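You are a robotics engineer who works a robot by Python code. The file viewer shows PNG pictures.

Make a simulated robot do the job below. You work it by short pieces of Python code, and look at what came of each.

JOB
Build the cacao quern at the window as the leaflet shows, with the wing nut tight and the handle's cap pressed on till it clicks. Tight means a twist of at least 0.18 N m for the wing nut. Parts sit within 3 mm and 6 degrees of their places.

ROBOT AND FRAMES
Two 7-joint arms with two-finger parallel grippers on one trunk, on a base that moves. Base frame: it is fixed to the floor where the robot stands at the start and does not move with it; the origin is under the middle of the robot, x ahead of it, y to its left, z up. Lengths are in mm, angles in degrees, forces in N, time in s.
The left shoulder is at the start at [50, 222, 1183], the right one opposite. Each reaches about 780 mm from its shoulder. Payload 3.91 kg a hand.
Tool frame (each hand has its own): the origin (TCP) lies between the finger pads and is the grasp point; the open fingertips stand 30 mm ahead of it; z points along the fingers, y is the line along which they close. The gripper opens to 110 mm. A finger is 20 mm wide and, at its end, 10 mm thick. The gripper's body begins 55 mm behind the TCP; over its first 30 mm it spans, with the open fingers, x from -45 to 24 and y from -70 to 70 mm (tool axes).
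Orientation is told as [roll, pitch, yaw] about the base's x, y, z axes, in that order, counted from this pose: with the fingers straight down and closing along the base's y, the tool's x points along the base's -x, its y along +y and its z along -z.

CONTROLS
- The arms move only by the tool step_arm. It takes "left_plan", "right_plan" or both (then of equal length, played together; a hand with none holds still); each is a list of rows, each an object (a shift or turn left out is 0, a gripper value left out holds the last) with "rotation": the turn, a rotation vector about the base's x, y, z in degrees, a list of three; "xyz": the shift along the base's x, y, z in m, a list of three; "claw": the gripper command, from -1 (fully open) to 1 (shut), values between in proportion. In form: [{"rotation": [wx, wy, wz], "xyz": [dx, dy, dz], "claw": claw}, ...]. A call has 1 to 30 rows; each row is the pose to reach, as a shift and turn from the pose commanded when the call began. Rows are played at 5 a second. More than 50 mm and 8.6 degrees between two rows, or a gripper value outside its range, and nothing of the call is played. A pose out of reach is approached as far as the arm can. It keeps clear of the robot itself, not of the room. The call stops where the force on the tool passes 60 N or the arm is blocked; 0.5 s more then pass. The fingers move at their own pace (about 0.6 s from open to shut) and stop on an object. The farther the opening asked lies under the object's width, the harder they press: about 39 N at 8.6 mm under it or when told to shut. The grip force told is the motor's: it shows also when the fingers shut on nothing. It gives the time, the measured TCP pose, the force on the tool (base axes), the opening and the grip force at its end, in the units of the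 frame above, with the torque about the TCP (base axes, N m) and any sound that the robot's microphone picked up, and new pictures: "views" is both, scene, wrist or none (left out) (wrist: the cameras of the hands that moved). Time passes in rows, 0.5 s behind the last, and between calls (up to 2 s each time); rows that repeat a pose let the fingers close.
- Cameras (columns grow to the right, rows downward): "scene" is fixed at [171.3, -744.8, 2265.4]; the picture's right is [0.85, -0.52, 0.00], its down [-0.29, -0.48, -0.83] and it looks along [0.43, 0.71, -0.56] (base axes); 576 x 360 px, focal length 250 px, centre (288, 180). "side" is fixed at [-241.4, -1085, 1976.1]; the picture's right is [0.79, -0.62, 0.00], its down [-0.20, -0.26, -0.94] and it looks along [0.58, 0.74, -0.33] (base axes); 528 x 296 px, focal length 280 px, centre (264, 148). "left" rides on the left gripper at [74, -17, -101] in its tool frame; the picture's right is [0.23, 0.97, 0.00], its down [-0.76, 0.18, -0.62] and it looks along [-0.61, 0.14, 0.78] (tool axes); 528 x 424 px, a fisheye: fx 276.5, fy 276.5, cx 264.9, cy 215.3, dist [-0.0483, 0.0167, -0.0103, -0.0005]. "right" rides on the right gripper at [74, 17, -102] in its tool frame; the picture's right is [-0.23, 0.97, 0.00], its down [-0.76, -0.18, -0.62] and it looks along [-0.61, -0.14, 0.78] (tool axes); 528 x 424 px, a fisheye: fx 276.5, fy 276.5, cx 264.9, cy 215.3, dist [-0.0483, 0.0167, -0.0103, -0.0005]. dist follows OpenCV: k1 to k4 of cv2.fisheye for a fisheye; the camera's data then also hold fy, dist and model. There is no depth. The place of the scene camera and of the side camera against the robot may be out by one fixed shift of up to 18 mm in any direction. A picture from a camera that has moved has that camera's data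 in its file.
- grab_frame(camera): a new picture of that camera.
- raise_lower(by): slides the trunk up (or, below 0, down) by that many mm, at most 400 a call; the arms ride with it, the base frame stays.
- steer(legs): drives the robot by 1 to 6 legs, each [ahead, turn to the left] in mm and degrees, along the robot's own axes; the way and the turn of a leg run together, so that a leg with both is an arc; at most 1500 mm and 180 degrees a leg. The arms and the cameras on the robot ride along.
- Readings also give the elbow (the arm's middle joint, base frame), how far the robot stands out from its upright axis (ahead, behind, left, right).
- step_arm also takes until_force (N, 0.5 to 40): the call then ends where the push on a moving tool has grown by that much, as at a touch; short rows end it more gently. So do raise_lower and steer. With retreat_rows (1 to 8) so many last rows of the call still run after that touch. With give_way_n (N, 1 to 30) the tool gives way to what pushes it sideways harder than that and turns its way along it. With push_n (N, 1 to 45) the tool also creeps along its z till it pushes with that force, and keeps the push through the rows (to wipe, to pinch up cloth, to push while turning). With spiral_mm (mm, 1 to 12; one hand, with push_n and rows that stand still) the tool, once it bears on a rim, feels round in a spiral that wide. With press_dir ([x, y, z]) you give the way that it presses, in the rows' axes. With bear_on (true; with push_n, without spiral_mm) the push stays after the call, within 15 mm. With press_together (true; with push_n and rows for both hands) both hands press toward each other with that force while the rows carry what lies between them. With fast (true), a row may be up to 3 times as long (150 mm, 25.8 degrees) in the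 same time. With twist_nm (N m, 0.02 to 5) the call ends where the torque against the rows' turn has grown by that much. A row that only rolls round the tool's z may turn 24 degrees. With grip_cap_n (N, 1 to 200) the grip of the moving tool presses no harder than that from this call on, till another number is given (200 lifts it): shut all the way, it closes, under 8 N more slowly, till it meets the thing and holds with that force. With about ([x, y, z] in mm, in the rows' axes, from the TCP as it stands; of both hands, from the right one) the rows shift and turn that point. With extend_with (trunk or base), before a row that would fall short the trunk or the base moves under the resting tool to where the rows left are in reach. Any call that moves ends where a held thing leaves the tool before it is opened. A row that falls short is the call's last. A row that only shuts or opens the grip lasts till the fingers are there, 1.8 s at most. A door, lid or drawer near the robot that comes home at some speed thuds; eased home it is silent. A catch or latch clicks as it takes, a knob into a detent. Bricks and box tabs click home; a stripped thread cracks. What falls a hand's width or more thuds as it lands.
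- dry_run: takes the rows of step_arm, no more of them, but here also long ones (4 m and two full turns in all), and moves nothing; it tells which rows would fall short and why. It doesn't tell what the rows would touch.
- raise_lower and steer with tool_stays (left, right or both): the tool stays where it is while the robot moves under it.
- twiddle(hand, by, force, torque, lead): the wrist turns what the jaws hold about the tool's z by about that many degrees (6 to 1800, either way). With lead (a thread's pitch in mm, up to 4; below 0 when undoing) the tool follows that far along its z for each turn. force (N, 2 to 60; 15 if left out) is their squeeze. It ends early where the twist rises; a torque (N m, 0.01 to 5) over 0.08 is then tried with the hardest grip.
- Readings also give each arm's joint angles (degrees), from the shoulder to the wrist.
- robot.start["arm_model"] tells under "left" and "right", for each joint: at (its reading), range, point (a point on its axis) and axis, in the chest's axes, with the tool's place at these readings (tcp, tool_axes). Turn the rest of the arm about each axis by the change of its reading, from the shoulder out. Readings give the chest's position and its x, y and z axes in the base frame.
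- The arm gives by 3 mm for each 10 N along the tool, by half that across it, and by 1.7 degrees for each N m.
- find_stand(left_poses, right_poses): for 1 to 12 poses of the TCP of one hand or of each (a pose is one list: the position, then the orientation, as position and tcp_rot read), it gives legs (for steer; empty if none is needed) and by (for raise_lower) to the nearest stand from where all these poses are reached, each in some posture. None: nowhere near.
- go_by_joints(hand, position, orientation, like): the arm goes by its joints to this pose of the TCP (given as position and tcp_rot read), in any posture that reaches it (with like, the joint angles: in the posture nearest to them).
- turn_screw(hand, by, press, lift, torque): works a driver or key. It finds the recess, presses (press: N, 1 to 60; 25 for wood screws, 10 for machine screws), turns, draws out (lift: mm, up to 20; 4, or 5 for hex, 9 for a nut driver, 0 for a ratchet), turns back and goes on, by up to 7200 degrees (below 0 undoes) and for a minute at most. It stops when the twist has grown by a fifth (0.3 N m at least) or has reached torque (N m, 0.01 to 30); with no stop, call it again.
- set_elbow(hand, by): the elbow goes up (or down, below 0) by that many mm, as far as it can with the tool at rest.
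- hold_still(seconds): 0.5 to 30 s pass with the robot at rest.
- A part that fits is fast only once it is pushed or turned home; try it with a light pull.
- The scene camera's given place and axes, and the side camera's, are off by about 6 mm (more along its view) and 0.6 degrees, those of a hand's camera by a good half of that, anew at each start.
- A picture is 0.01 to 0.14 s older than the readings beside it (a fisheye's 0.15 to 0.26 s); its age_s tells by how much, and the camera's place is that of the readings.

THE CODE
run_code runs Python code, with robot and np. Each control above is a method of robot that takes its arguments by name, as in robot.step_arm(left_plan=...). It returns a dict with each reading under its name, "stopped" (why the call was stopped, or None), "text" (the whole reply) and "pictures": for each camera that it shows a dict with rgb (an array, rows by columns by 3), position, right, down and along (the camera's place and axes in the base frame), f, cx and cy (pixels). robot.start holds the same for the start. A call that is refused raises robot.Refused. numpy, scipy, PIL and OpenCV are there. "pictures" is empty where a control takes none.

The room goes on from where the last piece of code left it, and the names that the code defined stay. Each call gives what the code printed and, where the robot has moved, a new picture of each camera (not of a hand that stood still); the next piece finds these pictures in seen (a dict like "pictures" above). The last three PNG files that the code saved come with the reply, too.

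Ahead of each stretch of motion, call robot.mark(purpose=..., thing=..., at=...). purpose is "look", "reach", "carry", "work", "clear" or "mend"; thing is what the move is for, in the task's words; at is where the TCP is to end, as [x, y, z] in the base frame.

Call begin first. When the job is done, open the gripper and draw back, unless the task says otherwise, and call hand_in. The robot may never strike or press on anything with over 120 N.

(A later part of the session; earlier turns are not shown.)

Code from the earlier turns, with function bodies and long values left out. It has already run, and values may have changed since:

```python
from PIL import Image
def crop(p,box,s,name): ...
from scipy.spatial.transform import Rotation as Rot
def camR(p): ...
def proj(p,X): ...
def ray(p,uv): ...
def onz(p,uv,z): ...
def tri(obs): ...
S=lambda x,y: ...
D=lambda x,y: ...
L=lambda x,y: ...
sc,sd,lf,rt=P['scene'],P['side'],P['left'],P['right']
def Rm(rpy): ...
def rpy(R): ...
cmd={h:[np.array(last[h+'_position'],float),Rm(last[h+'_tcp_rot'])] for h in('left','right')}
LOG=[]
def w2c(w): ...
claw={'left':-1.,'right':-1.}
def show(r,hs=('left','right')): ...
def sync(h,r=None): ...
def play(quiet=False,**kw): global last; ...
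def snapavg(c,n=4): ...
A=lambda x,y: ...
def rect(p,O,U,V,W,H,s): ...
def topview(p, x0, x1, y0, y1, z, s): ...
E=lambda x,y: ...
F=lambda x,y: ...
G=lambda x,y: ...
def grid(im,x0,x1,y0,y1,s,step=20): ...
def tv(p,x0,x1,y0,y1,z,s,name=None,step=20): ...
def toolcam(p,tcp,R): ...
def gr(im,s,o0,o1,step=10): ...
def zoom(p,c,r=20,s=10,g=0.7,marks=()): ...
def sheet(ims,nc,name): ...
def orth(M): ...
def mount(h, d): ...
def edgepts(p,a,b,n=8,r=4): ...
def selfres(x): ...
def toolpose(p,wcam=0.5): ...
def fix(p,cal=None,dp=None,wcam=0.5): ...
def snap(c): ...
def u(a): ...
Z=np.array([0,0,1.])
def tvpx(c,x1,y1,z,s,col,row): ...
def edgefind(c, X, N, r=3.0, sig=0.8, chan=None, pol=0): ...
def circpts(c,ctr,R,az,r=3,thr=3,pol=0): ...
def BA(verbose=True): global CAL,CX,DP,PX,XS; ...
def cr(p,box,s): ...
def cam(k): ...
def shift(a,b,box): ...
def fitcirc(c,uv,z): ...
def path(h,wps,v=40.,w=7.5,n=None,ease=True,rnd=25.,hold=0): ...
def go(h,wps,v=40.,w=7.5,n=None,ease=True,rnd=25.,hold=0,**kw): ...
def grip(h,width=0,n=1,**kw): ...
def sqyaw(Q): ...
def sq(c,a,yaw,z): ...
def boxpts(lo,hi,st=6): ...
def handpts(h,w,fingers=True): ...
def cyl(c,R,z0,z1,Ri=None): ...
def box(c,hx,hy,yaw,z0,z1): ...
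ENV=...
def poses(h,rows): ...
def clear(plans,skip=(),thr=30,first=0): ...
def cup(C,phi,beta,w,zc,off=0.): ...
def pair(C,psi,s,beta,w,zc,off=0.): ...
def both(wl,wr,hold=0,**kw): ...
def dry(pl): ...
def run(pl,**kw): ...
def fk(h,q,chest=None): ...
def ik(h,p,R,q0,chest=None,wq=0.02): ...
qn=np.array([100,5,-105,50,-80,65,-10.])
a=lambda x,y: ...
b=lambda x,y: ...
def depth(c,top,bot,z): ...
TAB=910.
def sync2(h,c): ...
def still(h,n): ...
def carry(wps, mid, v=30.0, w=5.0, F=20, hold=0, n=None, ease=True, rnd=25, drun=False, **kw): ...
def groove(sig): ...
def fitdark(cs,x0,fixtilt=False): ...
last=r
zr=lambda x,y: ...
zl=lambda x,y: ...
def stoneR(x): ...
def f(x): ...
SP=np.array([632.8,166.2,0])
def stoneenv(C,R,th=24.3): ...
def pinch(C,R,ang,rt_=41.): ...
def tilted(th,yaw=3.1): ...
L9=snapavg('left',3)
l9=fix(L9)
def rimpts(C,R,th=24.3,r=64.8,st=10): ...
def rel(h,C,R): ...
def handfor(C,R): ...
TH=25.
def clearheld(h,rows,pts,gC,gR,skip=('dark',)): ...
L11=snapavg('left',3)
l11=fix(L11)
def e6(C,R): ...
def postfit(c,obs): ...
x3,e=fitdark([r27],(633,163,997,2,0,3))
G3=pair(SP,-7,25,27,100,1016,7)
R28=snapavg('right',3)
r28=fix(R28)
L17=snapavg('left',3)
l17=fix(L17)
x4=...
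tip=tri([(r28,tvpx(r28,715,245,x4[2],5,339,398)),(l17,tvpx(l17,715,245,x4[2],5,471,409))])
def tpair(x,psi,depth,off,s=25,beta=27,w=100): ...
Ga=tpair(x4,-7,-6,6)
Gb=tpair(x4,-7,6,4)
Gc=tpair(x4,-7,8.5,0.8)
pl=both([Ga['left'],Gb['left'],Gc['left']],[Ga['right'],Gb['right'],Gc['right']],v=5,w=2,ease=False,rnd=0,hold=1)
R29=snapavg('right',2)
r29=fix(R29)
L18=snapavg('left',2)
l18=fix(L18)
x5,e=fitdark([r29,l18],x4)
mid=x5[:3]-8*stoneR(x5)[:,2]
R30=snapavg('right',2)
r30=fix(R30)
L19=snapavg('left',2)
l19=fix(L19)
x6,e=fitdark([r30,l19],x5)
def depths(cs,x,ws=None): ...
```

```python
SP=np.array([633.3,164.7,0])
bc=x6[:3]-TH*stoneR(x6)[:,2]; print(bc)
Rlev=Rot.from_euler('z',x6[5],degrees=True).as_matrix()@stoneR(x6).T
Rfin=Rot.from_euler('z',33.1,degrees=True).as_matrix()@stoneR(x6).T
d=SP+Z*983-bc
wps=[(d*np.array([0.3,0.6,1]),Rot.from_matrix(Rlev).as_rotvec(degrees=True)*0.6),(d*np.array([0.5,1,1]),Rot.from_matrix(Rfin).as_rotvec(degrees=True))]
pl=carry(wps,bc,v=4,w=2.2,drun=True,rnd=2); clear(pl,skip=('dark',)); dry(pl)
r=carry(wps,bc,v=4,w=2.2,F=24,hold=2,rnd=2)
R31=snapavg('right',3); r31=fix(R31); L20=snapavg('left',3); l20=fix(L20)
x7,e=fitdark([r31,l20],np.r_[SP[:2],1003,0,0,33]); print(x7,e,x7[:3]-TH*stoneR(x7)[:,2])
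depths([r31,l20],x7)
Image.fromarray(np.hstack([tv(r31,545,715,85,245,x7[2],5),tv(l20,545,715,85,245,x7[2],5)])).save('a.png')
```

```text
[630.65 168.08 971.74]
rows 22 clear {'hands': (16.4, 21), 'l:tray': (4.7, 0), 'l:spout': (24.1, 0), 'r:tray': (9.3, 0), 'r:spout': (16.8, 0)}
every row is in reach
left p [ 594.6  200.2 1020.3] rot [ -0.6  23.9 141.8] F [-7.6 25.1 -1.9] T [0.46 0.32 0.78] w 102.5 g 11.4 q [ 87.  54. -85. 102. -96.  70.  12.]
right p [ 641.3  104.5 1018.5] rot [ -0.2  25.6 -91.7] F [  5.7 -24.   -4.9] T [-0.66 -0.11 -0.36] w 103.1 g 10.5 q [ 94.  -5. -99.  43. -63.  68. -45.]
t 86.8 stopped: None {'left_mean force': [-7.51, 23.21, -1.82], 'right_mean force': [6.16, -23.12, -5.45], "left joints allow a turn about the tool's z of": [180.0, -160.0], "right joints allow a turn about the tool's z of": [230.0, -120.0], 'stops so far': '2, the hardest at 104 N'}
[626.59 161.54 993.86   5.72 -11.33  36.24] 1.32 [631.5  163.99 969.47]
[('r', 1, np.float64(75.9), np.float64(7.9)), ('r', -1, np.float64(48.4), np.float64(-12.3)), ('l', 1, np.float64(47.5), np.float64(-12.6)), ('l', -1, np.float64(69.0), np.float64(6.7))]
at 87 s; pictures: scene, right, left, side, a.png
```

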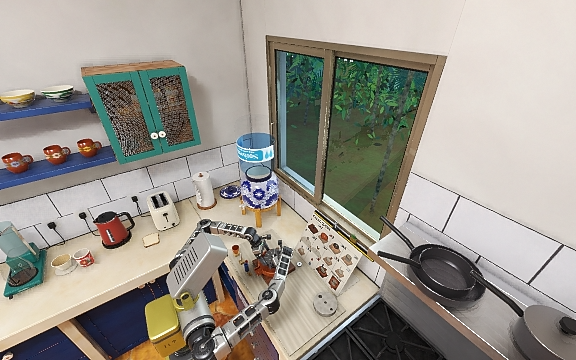

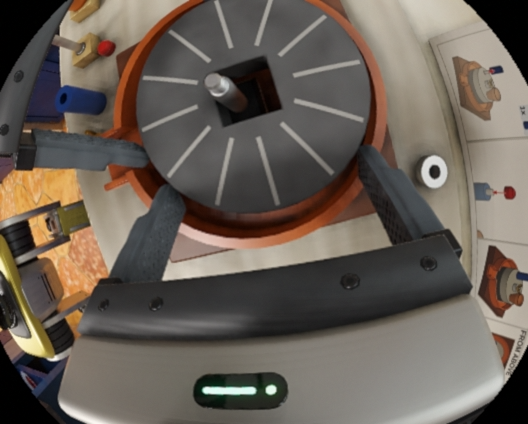

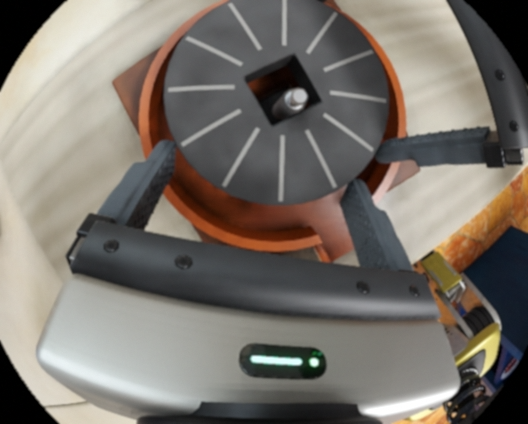

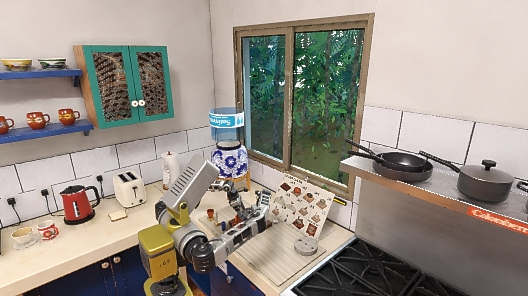

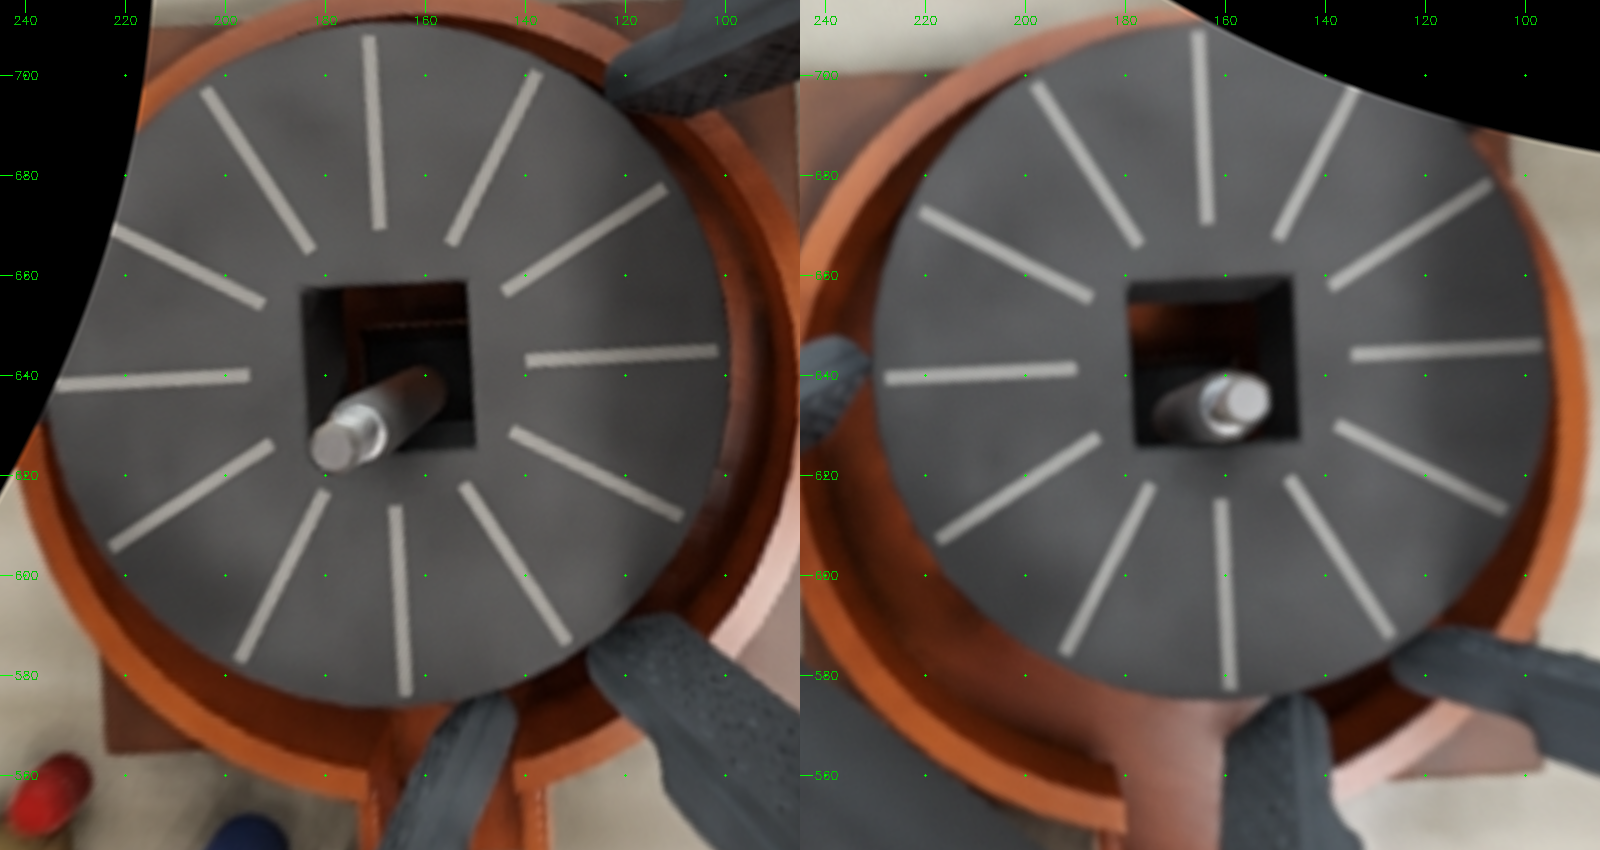

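```python
x7,e=fitdark([r31,l20],np.r_[642,166,1002,0,0,33]); print(x7,e,x7[:3]-TH*stoneR(x7)[:,2]); depths([r31,l20],x7)
print(tri([(r31,tvpx(r31,715,245,993.86,5,334,449)),(l20,tvpx(l20,715,245,993.86,5,448,400))]))
prev=LOG[-2]
for h in cmd: print(h,'planned',np.array(prev[h+'_position'])+1000*np.array(pl[h][-1]['xyz']),'got',last[h+'_position'],'turn',Rot.from_matrix(Rm(last[h+'_tcp_rot'])@Rm(prev[h+'_tcp_rot']).T).as_rotvec(degrees=True))
print(pl['left'][-1])
```

```text
[ 642.17  164.69 1003.72    0.62   -0.48   33.04] 0.64 [642.38 164.96 978.73]
[('r', 1, np.float64(65.0), np.float64(8.3)), ('r', -1, np.float64(64.0), np.float64(7.2)), ('l', 1, np.float64(65.1), np.float64(7.1)), ('l', -1, np.float64(64.2), np.float64(7.5))]
(array([ 633.05,  165.39, 1030.31]), [array([-1.1,  0.9]), array([-1.1, -0.8])])
left planned [ 583.99  202.51 1024.93] got [594.6, 200.2, 1020.3] turn [ 4.48  6.71 32.61]
right planned [ 632.02  102.68 1024.14] got [641.3, 104.5, 1018.5] turn [ 3.5   6.36 31.59]
{'xyz': [-0.02281229588467059, -0.02679032328899003, 0.01893480990508332], 'rotation': [3.968230751843664, 6.432456791751104, 32.104057356845814], 'claw': -0.8181818181818181}
at 87 s; pictures: none, as the robot has not moved
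```

```python
bc=x7[:3]-TH*stoneR(x7)[:,2]
r=carry([((-9.2,0.3,0),(-0.5,0.4,0))],bc,v=3,F=24,hold=2)
R32=snapavg('right',3); r32=fix(R32); L21=snapavg('left',3); l21=fix(L21)
x8,e=fitdark([r32,l21],np.r_[633.2,165,1003.5,0,0,33]); print(x8,e,x8[:3]-TH*stoneR(x8)[:,2]); depths([r32,l21],x8)
def spot(c,X,r=7,g=3.):
    # centre of the spindle's flat tip
    uv=proj(c,X)[0]; return uv
Image.fromarray(np.hstack([tv(r32,603,663,135,195,1030.4,12,step=5),tv(l21,603,663,135,195,1030.4,12,step=5)])).save('a.png')
for c in(r32,l21): print(fitdark([c],x8))
```

```text
left p [ 586.1  201.9 1020.6] rot [ -0.2  24.1 141.9] F [-7.3 24.1 -2.9] T [0.46 0.23 0.75] w 102.5 g 11.2 q [ 87.  55. -85. 104. -96.  70.  12.]
right p [ 633.   102.6 1018.8] rot [ -0.9  25.1 -92.1] F [  6.9 -23.6  -5. ] T [-0.66 -0.13 -0.39] w 103.1 g 11.3 q [ 94.  -4. -99.  46. -63.  68. -42.]
t 88.4 stopped: None {'left_mean force': [-7.34, 24.18, -2.85], 'right_mean force': [7.06, -23.84, -5.02], "left joints allow a turn about the tool's z of": [180.0, -160.0], "right joints allow a turn about the tool's z of": [230.0, -130.0], 'stops so far': '2, the hardest at 104 N'}
[ 634.12  164.   1000.55    0.6     0.35   32.89] 0.7 [633.97 164.26 975.55]
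[('r', 1, np.float64(65.8), np.float64(4.9)), ('r', -1, np.float64(64.3), np.float64(4.2)), ('l', 1, np.float64(65.0), np.float64(3.8)), ('l', -1, np.float64(65.2), np.float64(4.0))]
(array([ 635.13,  162.87, 1005.08,   -0.64,   -0.6 ,   32.82]), 0.55)
(array([ 633.23,  164.97, 1005.05,    1.55,    0.14,   32.92]), 0.58)
at 88 s; pictures: scene, right, left, side, a.png
```

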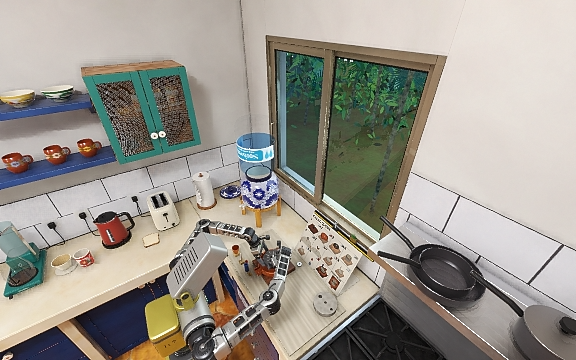

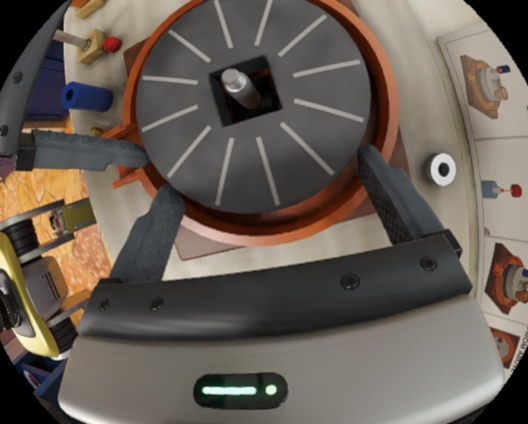

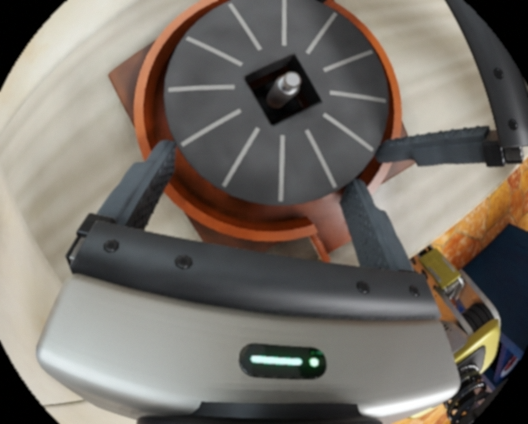

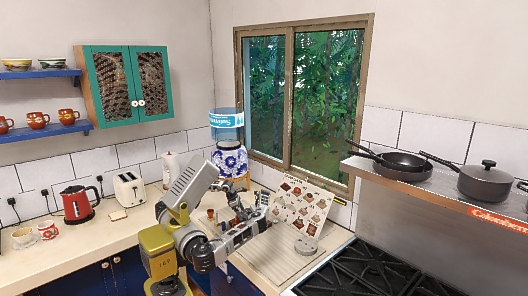

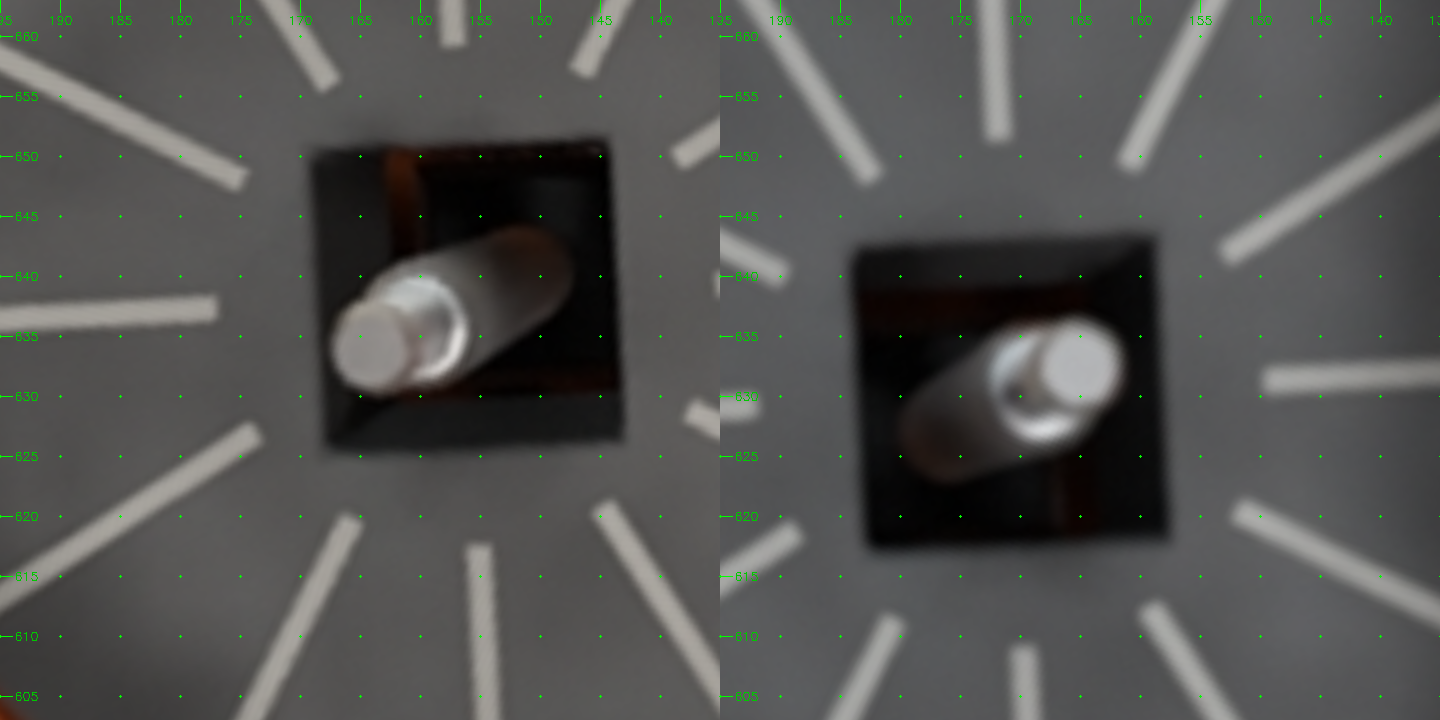

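```python
bc=np.array([634.1,164,979.])
try:
    r=carry([((-1.0,0.6,-2),),((-1.0,0.6,-15),)],bc,v=2.5,F=24,hold=2,ease=False,rnd=0,until_force=5)
except robot.Refused as e: print('refused',e)
R33=snapavg('right',2); r33=fix(R33); L22=snapavg('left',2); l22=fix(L22)
for c in(r33,l22): print(fitdark([c],np.r_[633.2,164.6,c['tcp'][2]-15,0,0,33]))
```

```text
left p [ 584.6  202.7 1004.8] rot [ -0.2  24.1 142. ] F [-5.4 23.3 -1.8] T [0.45 0.27 0.84] w 102.5 g 11.4 q [ 85.  55. -85. 105. -98.  68.  12.]
right p [ 632.4  105.1 1002.5] rot [ -0.8  25.1 -92.2] F [  6.2 -24.5  -6.1] T [-0.67 -0.19 -0.33] w 103.1 g 10.8 q [  93.   -4. -100.   47.  -64.   66.  -43.]
t 90.4 stopped: None {'left_mean force': [-6.24, 24.53, -2.28], 'right_mean force': [5.97, -23.46, -5.31], "left joints allow a turn about the tool's z of": [180.0, -160.0], "right joints allow a turn about the tool's z of": [230.0, -130.0], 'stops so far': '2, the hardest at 104 N'}
(array([633.62, 165.19, 989.91,  -0.02,  -0.29,  32.81]), 0.56)
(array([632.55, 166.53, 990.64,   0.35,  -0.29,  32.96]), 0.55)
at 90 s; pictures: scene, right, left, side
```

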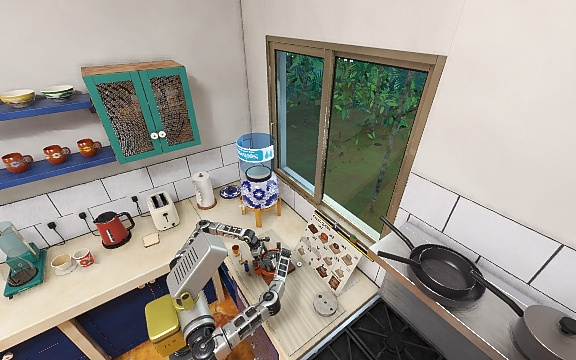

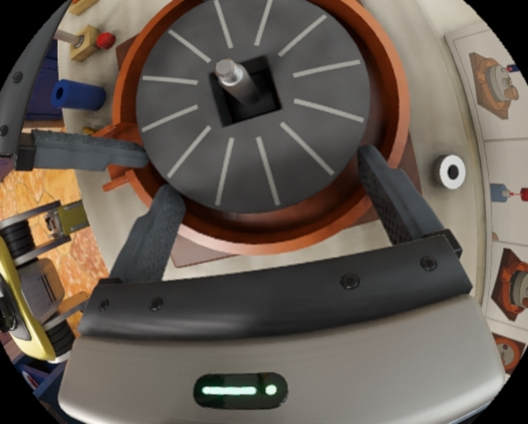

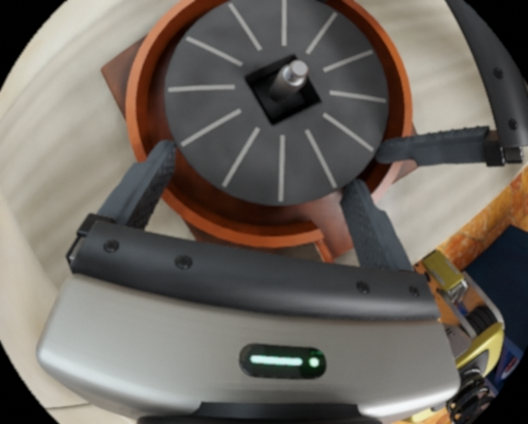

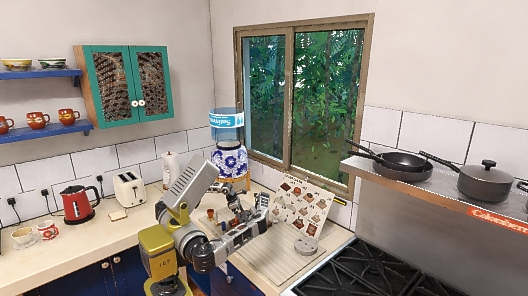

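```python
bc=np.array([633.1,165.8,965.])
r=carry([((0,0,-18),)],bc,v=2.5,F=24,ease=False,rnd=0,until_force=4)
R34=snapavg('right',2); r34=fix(R34); L23=snapavg('left',2); l23=fix(L23)
for c in(r34,l23): print(fitdark([c],np.r_[633.2,165.6,c['tcp'][2]-15,0,0,33]))
```

```text
left p [584.5 202.9 993. ] rot [ -0.3  24.  142.5] F [-4.1  1.8  1.2] T [0.13 0.   0.12] w 100.8 g 5.1 q [ 84.  55. -86. 105. -99.  66.  13.]
right p [632.3 102.4 991.5] rot [ -0.5  25.  -92. ] F [ 0.3 -2.2  0.6] T [-0.08  0.01  0.02] w 101.4 g 5.1 q [  92.   -4. -100.   46.  -64.   65.  -43.]
t 92.5 stopped: stopped in row 8 (right hand): the force on the tool changed by as much as was asked; the commanded pose now lies on the row's line, as far along as the tool got {"left joints allow a turn about the tool's z of": [180.0, -160.0], "right joints allow a turn about the tool's z of": [230.0, -130.0], 'stops so far': '2, the hardest at 104 N', 'stopped in row 8 (right hand)': "the force on the tool changed by as much as was asked; the commanded pose now lies on the row's line, as far along as the tool got"}
(array([633.86, 164.45, 977.53,   0.41,  -0.01,  32.92]), 0.57)
(array([632.63, 166.15, 978.29,  -0.24,   0.06,  32.99]), 0.58)
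at 92 s; pictures: scene, right, left, side
```

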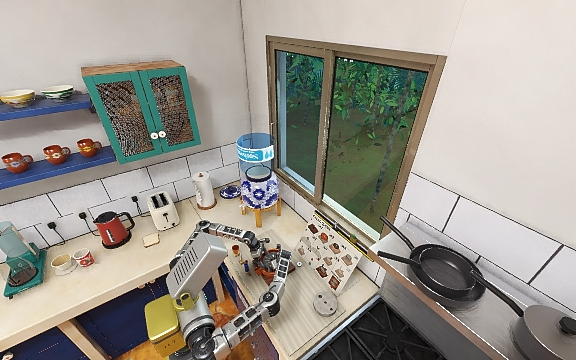

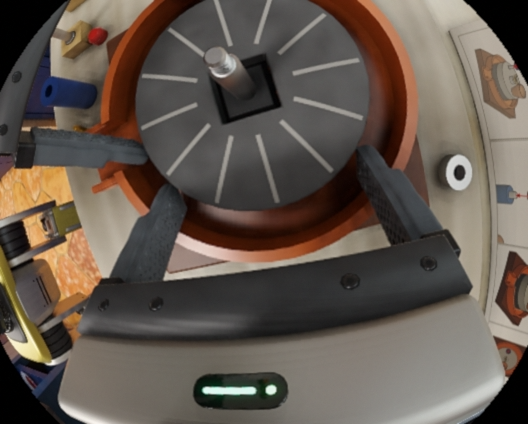

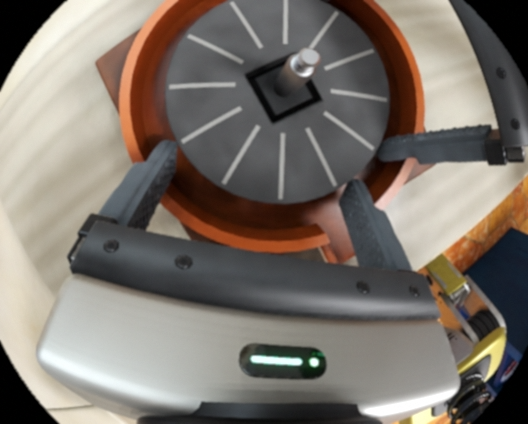

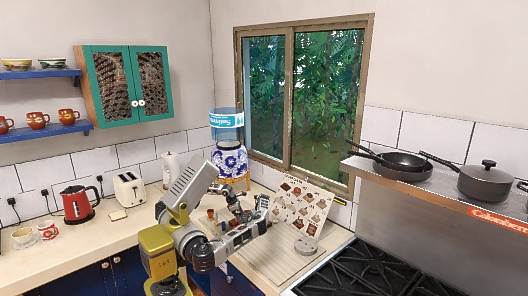

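```python
r1=cam('r1'); r2=cam('r2'); r14=cam('r14')
fd=tri([(r1,E(476,768)),(r14,tvpx(r14,850,40,937,2.6,529,262)),(r2,A(1244,827))]); print('feed',fd)
print('feed',tri([(r1,E(476,768)),(r14,tvpx(r14,850,40,937,2.6,529,262))]))
for z in(936,938,940,942): print(z,onz(r1,[E(476,768),E(381,785),E(284,802)],z).round(1).tolist(),onz(r14,tvpx(r14,850,40,937,2.6,529,262),z))
Image.fromarray(np.hstack([tv(r1,400,860,-560,-140,915,1.6,step=40),tv(cam('r3'),400,860,-560,-140,915,1.6,step=40),tv(r2,400,860,-560,-140,915,1.6,step=40)])).save('a.png')
sheet([zoom(L9,(430,160),100,4,0.7),zoom(L11,(280,70),100,4,0.7)],2,'b.png')
LT=np.array([752,-205.5,0])
ch=(np.array(last['chest position'])-Z*90,np.eye(3))
for psi,s_,be in((8,30,45),(6,32,45),(8,30,48),(6,32,48),(4,32,48)):
    g=pair(LT,psi,s_,be,94,927,0); o=[]
    for h in g:
        q,e=ik(h,*g[h],qn,ch); o.append((h,q.round().tolist(),round(e,2),round(np.linalg.norm(fk(h,q,ch)[2][5]-fk(h,q,ch)[2][1]))))
    print(psi,s_,be,o)
```

```text
feed (array([ 751.05, -162.55,  938.58]), [array([0.5, 0.4]), array([ 2.1, -1.8]), array([-2. , -1.2])])
feed (array([ 749.21, -162.93,  939.16]), [array([ 0.1, -0.1]), array([0.2, 0.3])])
936 [[752.7, -163.9, 936.0], [754.8, -207.8, 936.0], [757.6, -255.2, 936.0]] [[ 749.25 -163.82  936.  ]]
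938 [[750.6, -163.4, 938.0], [752.6, -207.1, 938.0], [755.4, -254.2, 938.0]] [[ 749.21 -163.11  938.  ]]
940 [[748.4, -163.0, 940.0], [750.5, -206.4, 940.0], [753.2, -253.2, 940.0]] [[ 749.16 -162.4   940.  ]]
942 [[746.3, -162.5, 942.0], [748.3, -205.7, 942.0], [751.0, -252.2, 942.0]] [[ 749.11 -161.69  942.  ]]
8 30 45 [('left', [91.0, -7.0, -99.0, 45.0, -81.0, 39.0, -2.0], np.float64(0.0), 557), ('right', [84.0, 36.0, -80.0, 37.0, -56.0, 75.0, -73.0], np.float64(0.02), 568)]
6 32 45 [('left', [91.0, -7.0, -99.0, 45.0, -81.0, 39.0, -2.0], np.float64(0.0), 557), ('right', [84.0, 41.0, -81.0, 47.0, -56.0, 69.0, -66.0], np.float64(0.02), 554)]
8 30 48 [('left', [91.0, -4.0, -100.0, 49.0, -84.0, 35.0, 1.0], np.float64(0.01), 550), ('right', [83.0, 37.0, -78.0, 37.0, -54.0, 74.0, -75.0], np.float64(0.02), 568)]
6 32 48 [('left', [91.0, -4.0, -100.0, 49.0, -84.0, 35.0, 1.0], np.float64(0.01), 550), ('right', [82.0, 41.0, -79.0, 47.0, -55.0, 68.0, -68.0], np.float64(0.02), 553)]
4 32 48 [('left', [90.0, -5.0, -98.0, 47.0, -81.0, 36.0, -5.0], np.float64(0.01), 554), ('right', [82.0, 43.0, -80.0, 51.0, -55.0, 65.0, -65.0], np.float64(0.02), 546)]
at 92 s; pictures: b.png
```

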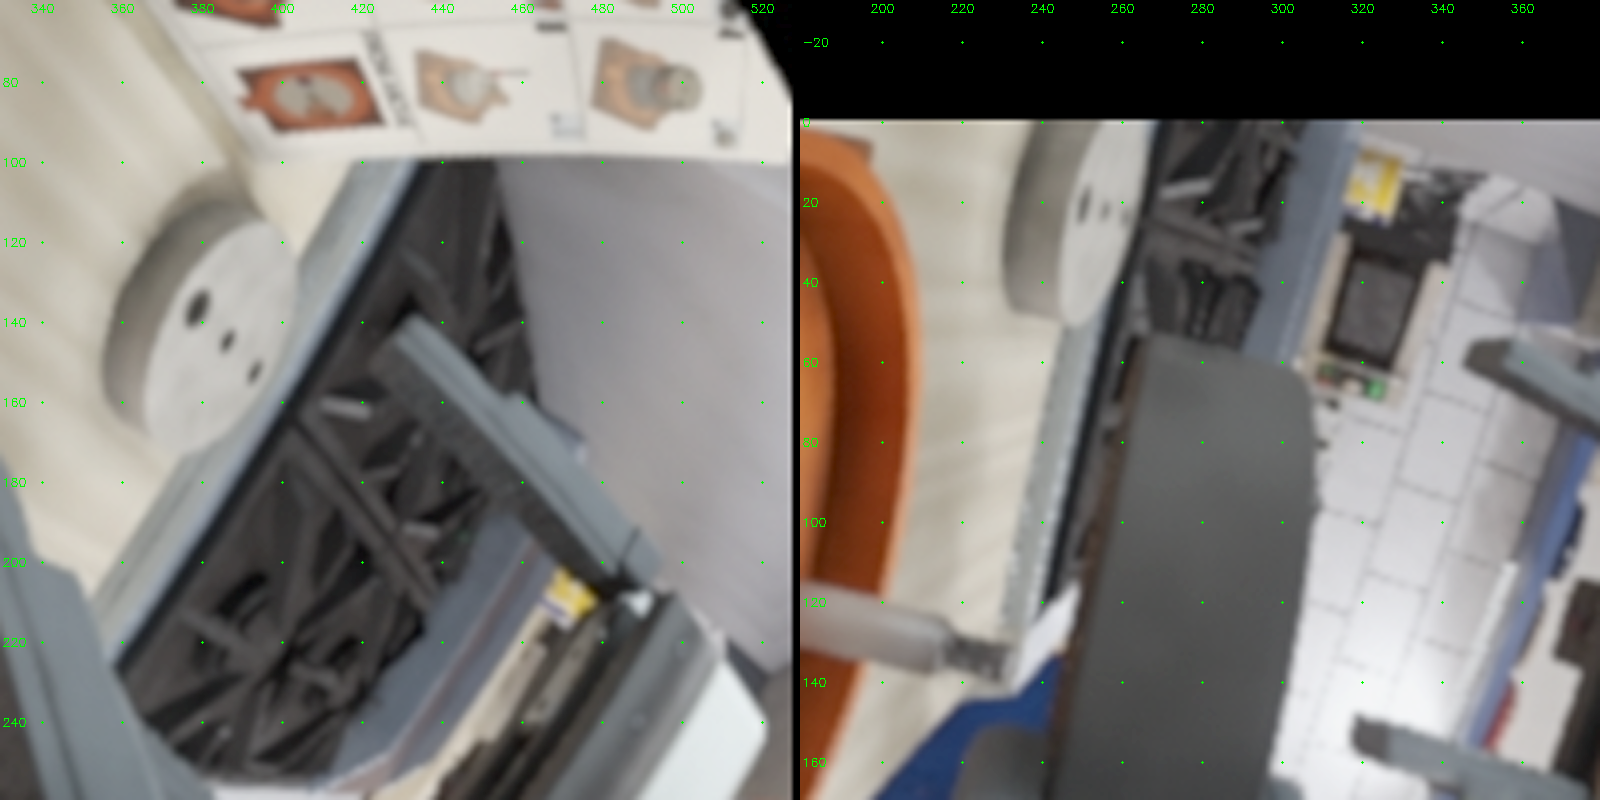

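```python
print(tri([(l9,(402.5,163)),(l11,(263,25))]),tri([(sc,S(757,770)),(l9,(402.5,163))]))
Image.fromarray(np.hstack([tv(c,400,900,-520,-200,915,1.7,step=40) for c in(cam('r3'),r2,l9)])).save('st.png')
```

```text
(array([ 762.01, -359.97,  926.64]), [array([-1.2,  0.7]), array([ 1., -1.])]) (array([ 758.71, -360.28,  925.38]), [array([ 1., -1.]), array([-2.2,  1.6])])
at 92 s; pictures: st.png
```

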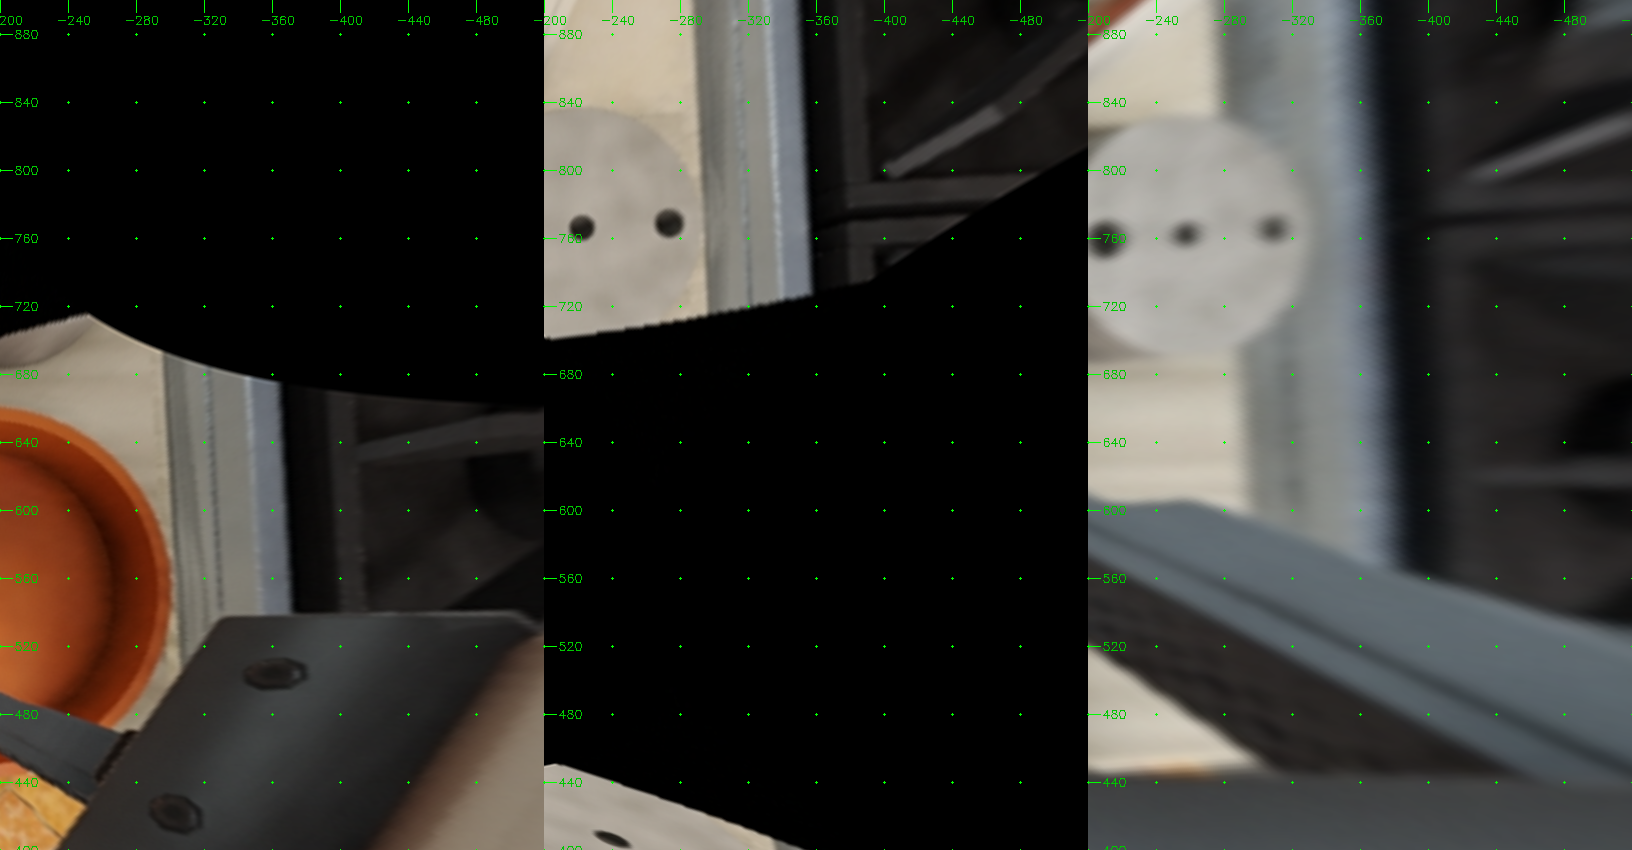

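```python
sync2('left',l23); sync2('right',r34)
ENV['dark']=cyl(SP,65,948,976); ENV['tray']=cyl(SP,94.5,940,971,88)
LT=np.array([751.6,-206.6,0]); ENV['light']=cyl(LT,65,TAB,939.2)
ENV['stove']=box((700,-345-400),350,400+20,3.3,0,934)
G4=pair(LT,7,30,45,94,950+90,8)
wl=[];wr=[]
for h,w_ in(('left',wl),('right',wr)):
    p,R=cmd[h]; out=-R[:,2].copy(); out[2]=0; out/=np.linalg.norm(out)
    w_+=[(p-R[:,2]*25+out*2,),(p-R[:,2]*35+Z*62,),(G4[h][0],G4[h][1],94)]
pl=both(wl,wr,v=38,rnd=20)
for h in pl:
    for x in pl[h][:6]: x['claw']=claw[h]
clear(pl); dry(pl)
```

```text
rows 16 clear {'hands': (24.1, 0), 'l:tray': (0.2, 0), 'l:spout': (9.1, 0), 'l:dark': (4.0, 0), 'r:base': (28.9, 0), 'r:tray': (0.3, 0), 'r:dark': (3.2, 0), 'l:spindle': (19.1, 5)}
every row is in reach
at 92 s; pictures: scene, side
```

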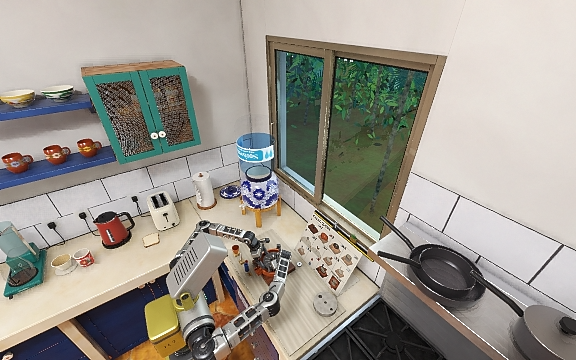

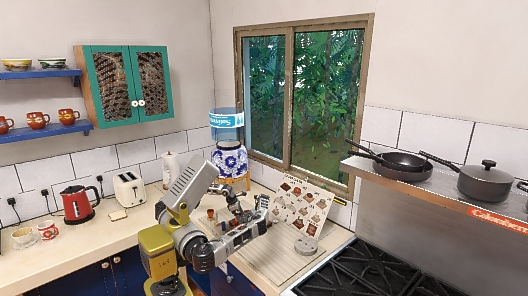

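```python
wl=[];wr=[]
for h,w_ in(('left',wl),('right',wr)):
    p,R=cmd[h]; out=-R[:,2].copy(); out[2]=0; out/=np.linalg.norm(out)
    w_+=[(p+Z*26+out*7,),(p+out*12+Z*98,),(G4[h][0],G4[h][1],94)]
pl=both(wl,wr,v=36,rnd=20,hold=1)
for h in pl:
    for x in pl[h][:6]: x['claw']=claw[h]
clear(pl)
robot.mark(purpose='reach',thing='light runner stone',at=(G4['right'][0]-Z*113).tolist())
r=run(pl)
R35=snapavg('right',3); r35=fix(R35); L24=snapavg('left',3); l24=fix(L24)
Image.fromarray(np.hstack([tv(c,660,840,-300,-120,939.2,4.5) for c in(r35,l24)])).save('a.png')
print(r['left_elbow'],r['right_elbow'])
```

```text
rows 18 clear {'hands': (19.6, 0), 'l:tray': (1.1, 0), 'l:spout': (10.1, 0), 'l:dark': (3.3, 0), 'r:base': (29.3, 0), 'r:tray': (1.7, 0), 'r:dark': (2.2, 0), 'l:spindle': (21.6, 6)}
left p [ 584.5  204.2 1006.8] rot [ -0.2  24.3 142.1] F [ 0.9 -0.9 -0.5] T [ 0.03 -0.02  0.  ] w 99.4 g 0.1 q [ 84.  56. -84. 105. -98.  68.  12.]
right p [ 633.   102.3 1004.7] rot [ -0.5  25.2 -91.9] F [-0.1  1.1 -0.1] T [-0.01  0.   -0.02] w 100.0 g 0.1 q [ 93.  -3. -99.  47. -64.  66. -43.]
t 93.4 stopped: stopped in row 3 (left hand): the held thing left the tool; the commanded pose is now the measured one {"left joints allow a turn about the tool's z of": [180.0, -160.0], "right joints allow a turn about the tool's z of": [230.0, -130.0], 'stops so far': '2, the hardest at 104 N', 'stopped in row 3 (left hand)': 'the held thing left the tool; the commanded pose is now the measured one'}
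[319.8, 457.0, 1171.7] [428.8, -186.3, 1201.4]
at 93 s; pictures: scene, right, left, side, a.png
```

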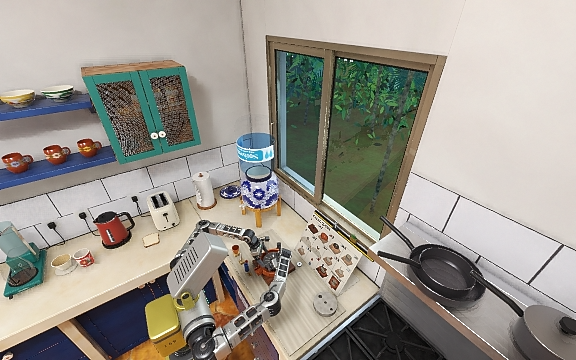

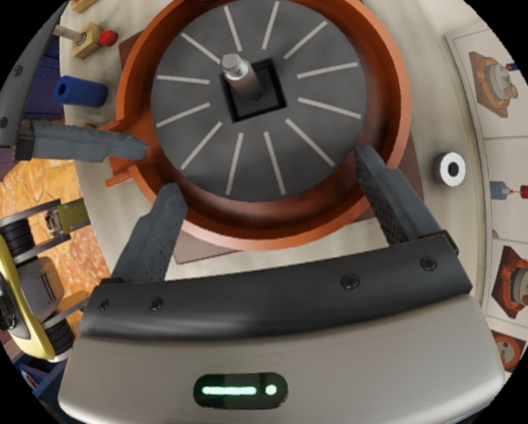

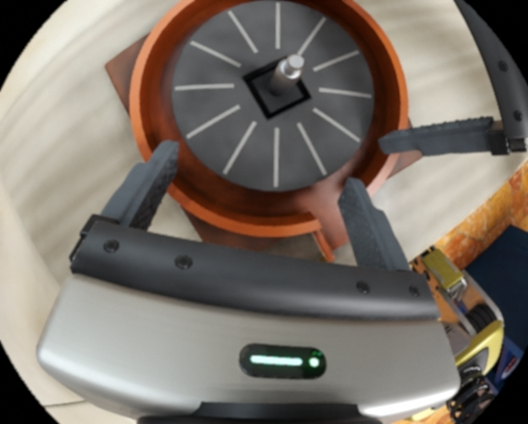

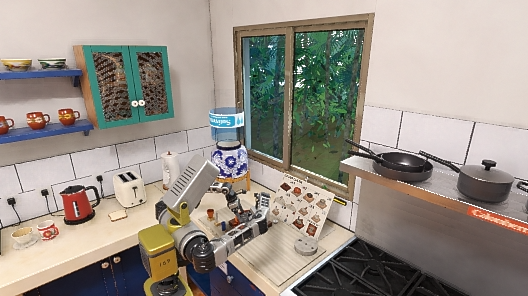

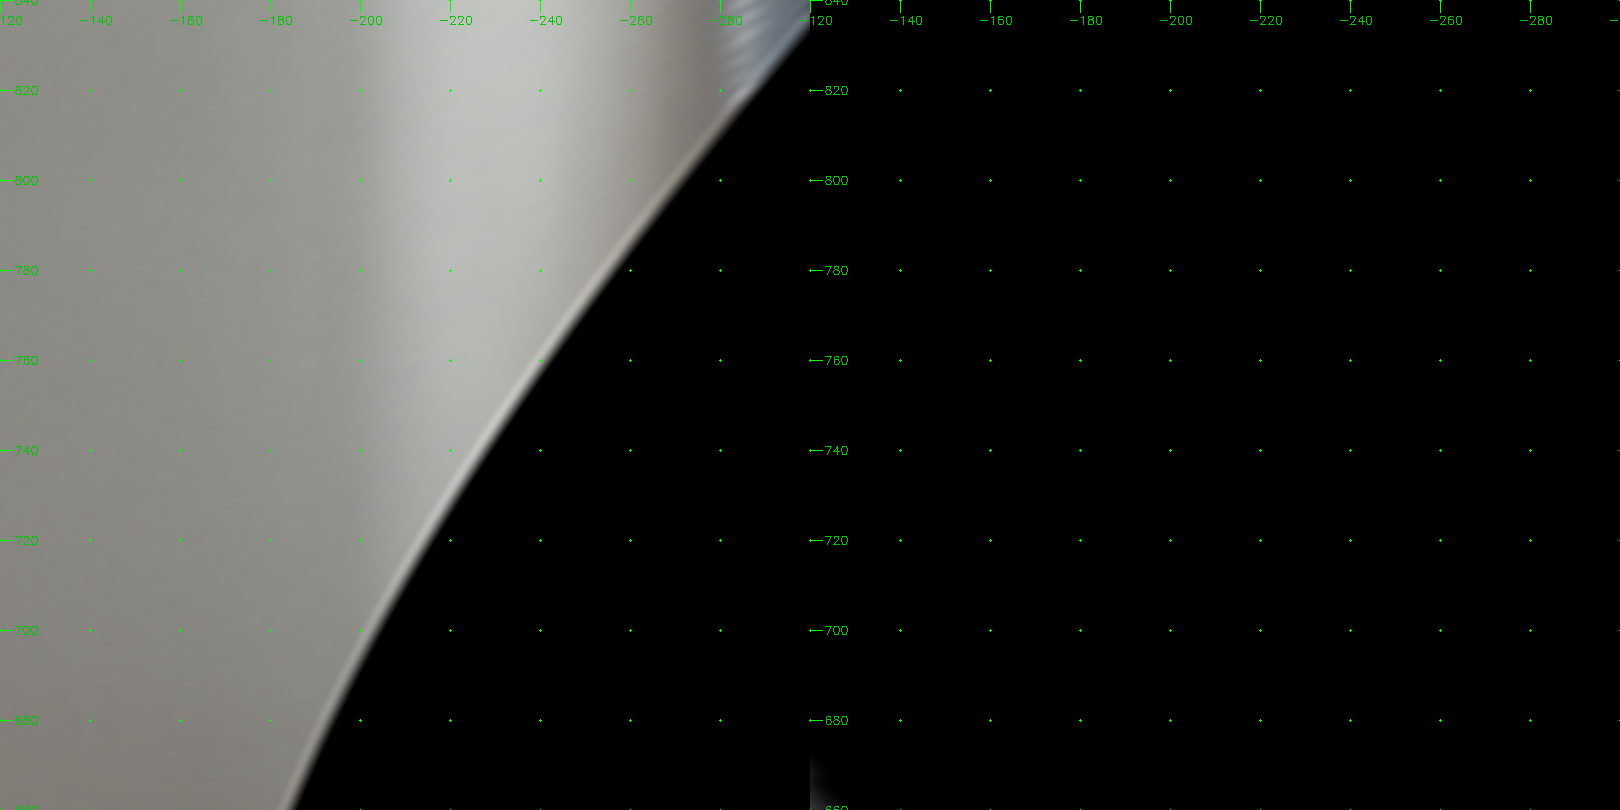

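```python
for c in(r35,l24): print(fitdark([c],np.r_[633.2,165.6,977,0,0,33]))
wl=[];wr=[]
for h,w_ in(('left',wl),('right',wr)):
    p,R=cmd[h]; out=-R[:,2].copy(); out[2]=0; out/=np.linalg.norm(out)
    w_+=[(p+out*9+Z*85,None,94),(G4[h][0],G4[h][1])]
pl=both(wl,wr,v=36,rnd=20,hold=1)
for h in pl:
    for x in pl[h][:3]: x['claw']=claw[h]
clear(pl)
r=run(pl)
R35=snapavg('right',3); r35=fix(R35); L24=snapavg('left',3); l24=fix(L24)
Image.fromarray(np.hstack([tv(c,660,840,-300,-120,939.2,4.5) for c in(r35,l24)])).save('a.png')
print(r['left_elbow'],r['right_elbow'])
```

```text
(array([637.47, 165.51, 977.12,   0.48,  -0.16,  33.11]), 0.56)
(array([636.07, 166.18, 974.03,  -0.47,   0.06,  33.35]), 0.56)
rows 18 clear {'hands': (19.1, 0), 'l:tray': (14.9, 0), 'l:spout': (24.4, 0), 'l:dark': (13.2, 0), 'r:tray': (12.8, 0), 'r:dark': (11.9, 0), 'l:spindle': (23.3, 5)}
left p [ 706.1 -140.2 1053. ] rot [  0.2  44.8 127.1] F [-0.5 -0.1 -0.5] T [-0.02  0.    0.05] w 93.8 g 0.1 q [ 85.  -5. -79.  47. -99.  50.  -3.]
right p [ 723.2 -282.8 1054.4] rot [   0.1   45.2 -113.1] F [ 0.5  0.2 -0.3] T [-0.01  0.   -0.01] w 94.1 g 0.1 q [ 88.  38. -84.  39. -52.  74. -71.]
t 97.6 stopped: None {"left joints allow a turn about the tool's z of": [170.0, -180.0], "right joints allow a turn about the tool's z of": [250.0, -100.0], 'stops so far': '2, the hardest at 104 N'}
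[427.4, 178.0, 1167.3] [381.2, -389.0, 1179.5]
at 98 s; pictures: scene, right, left, side, a.png
```

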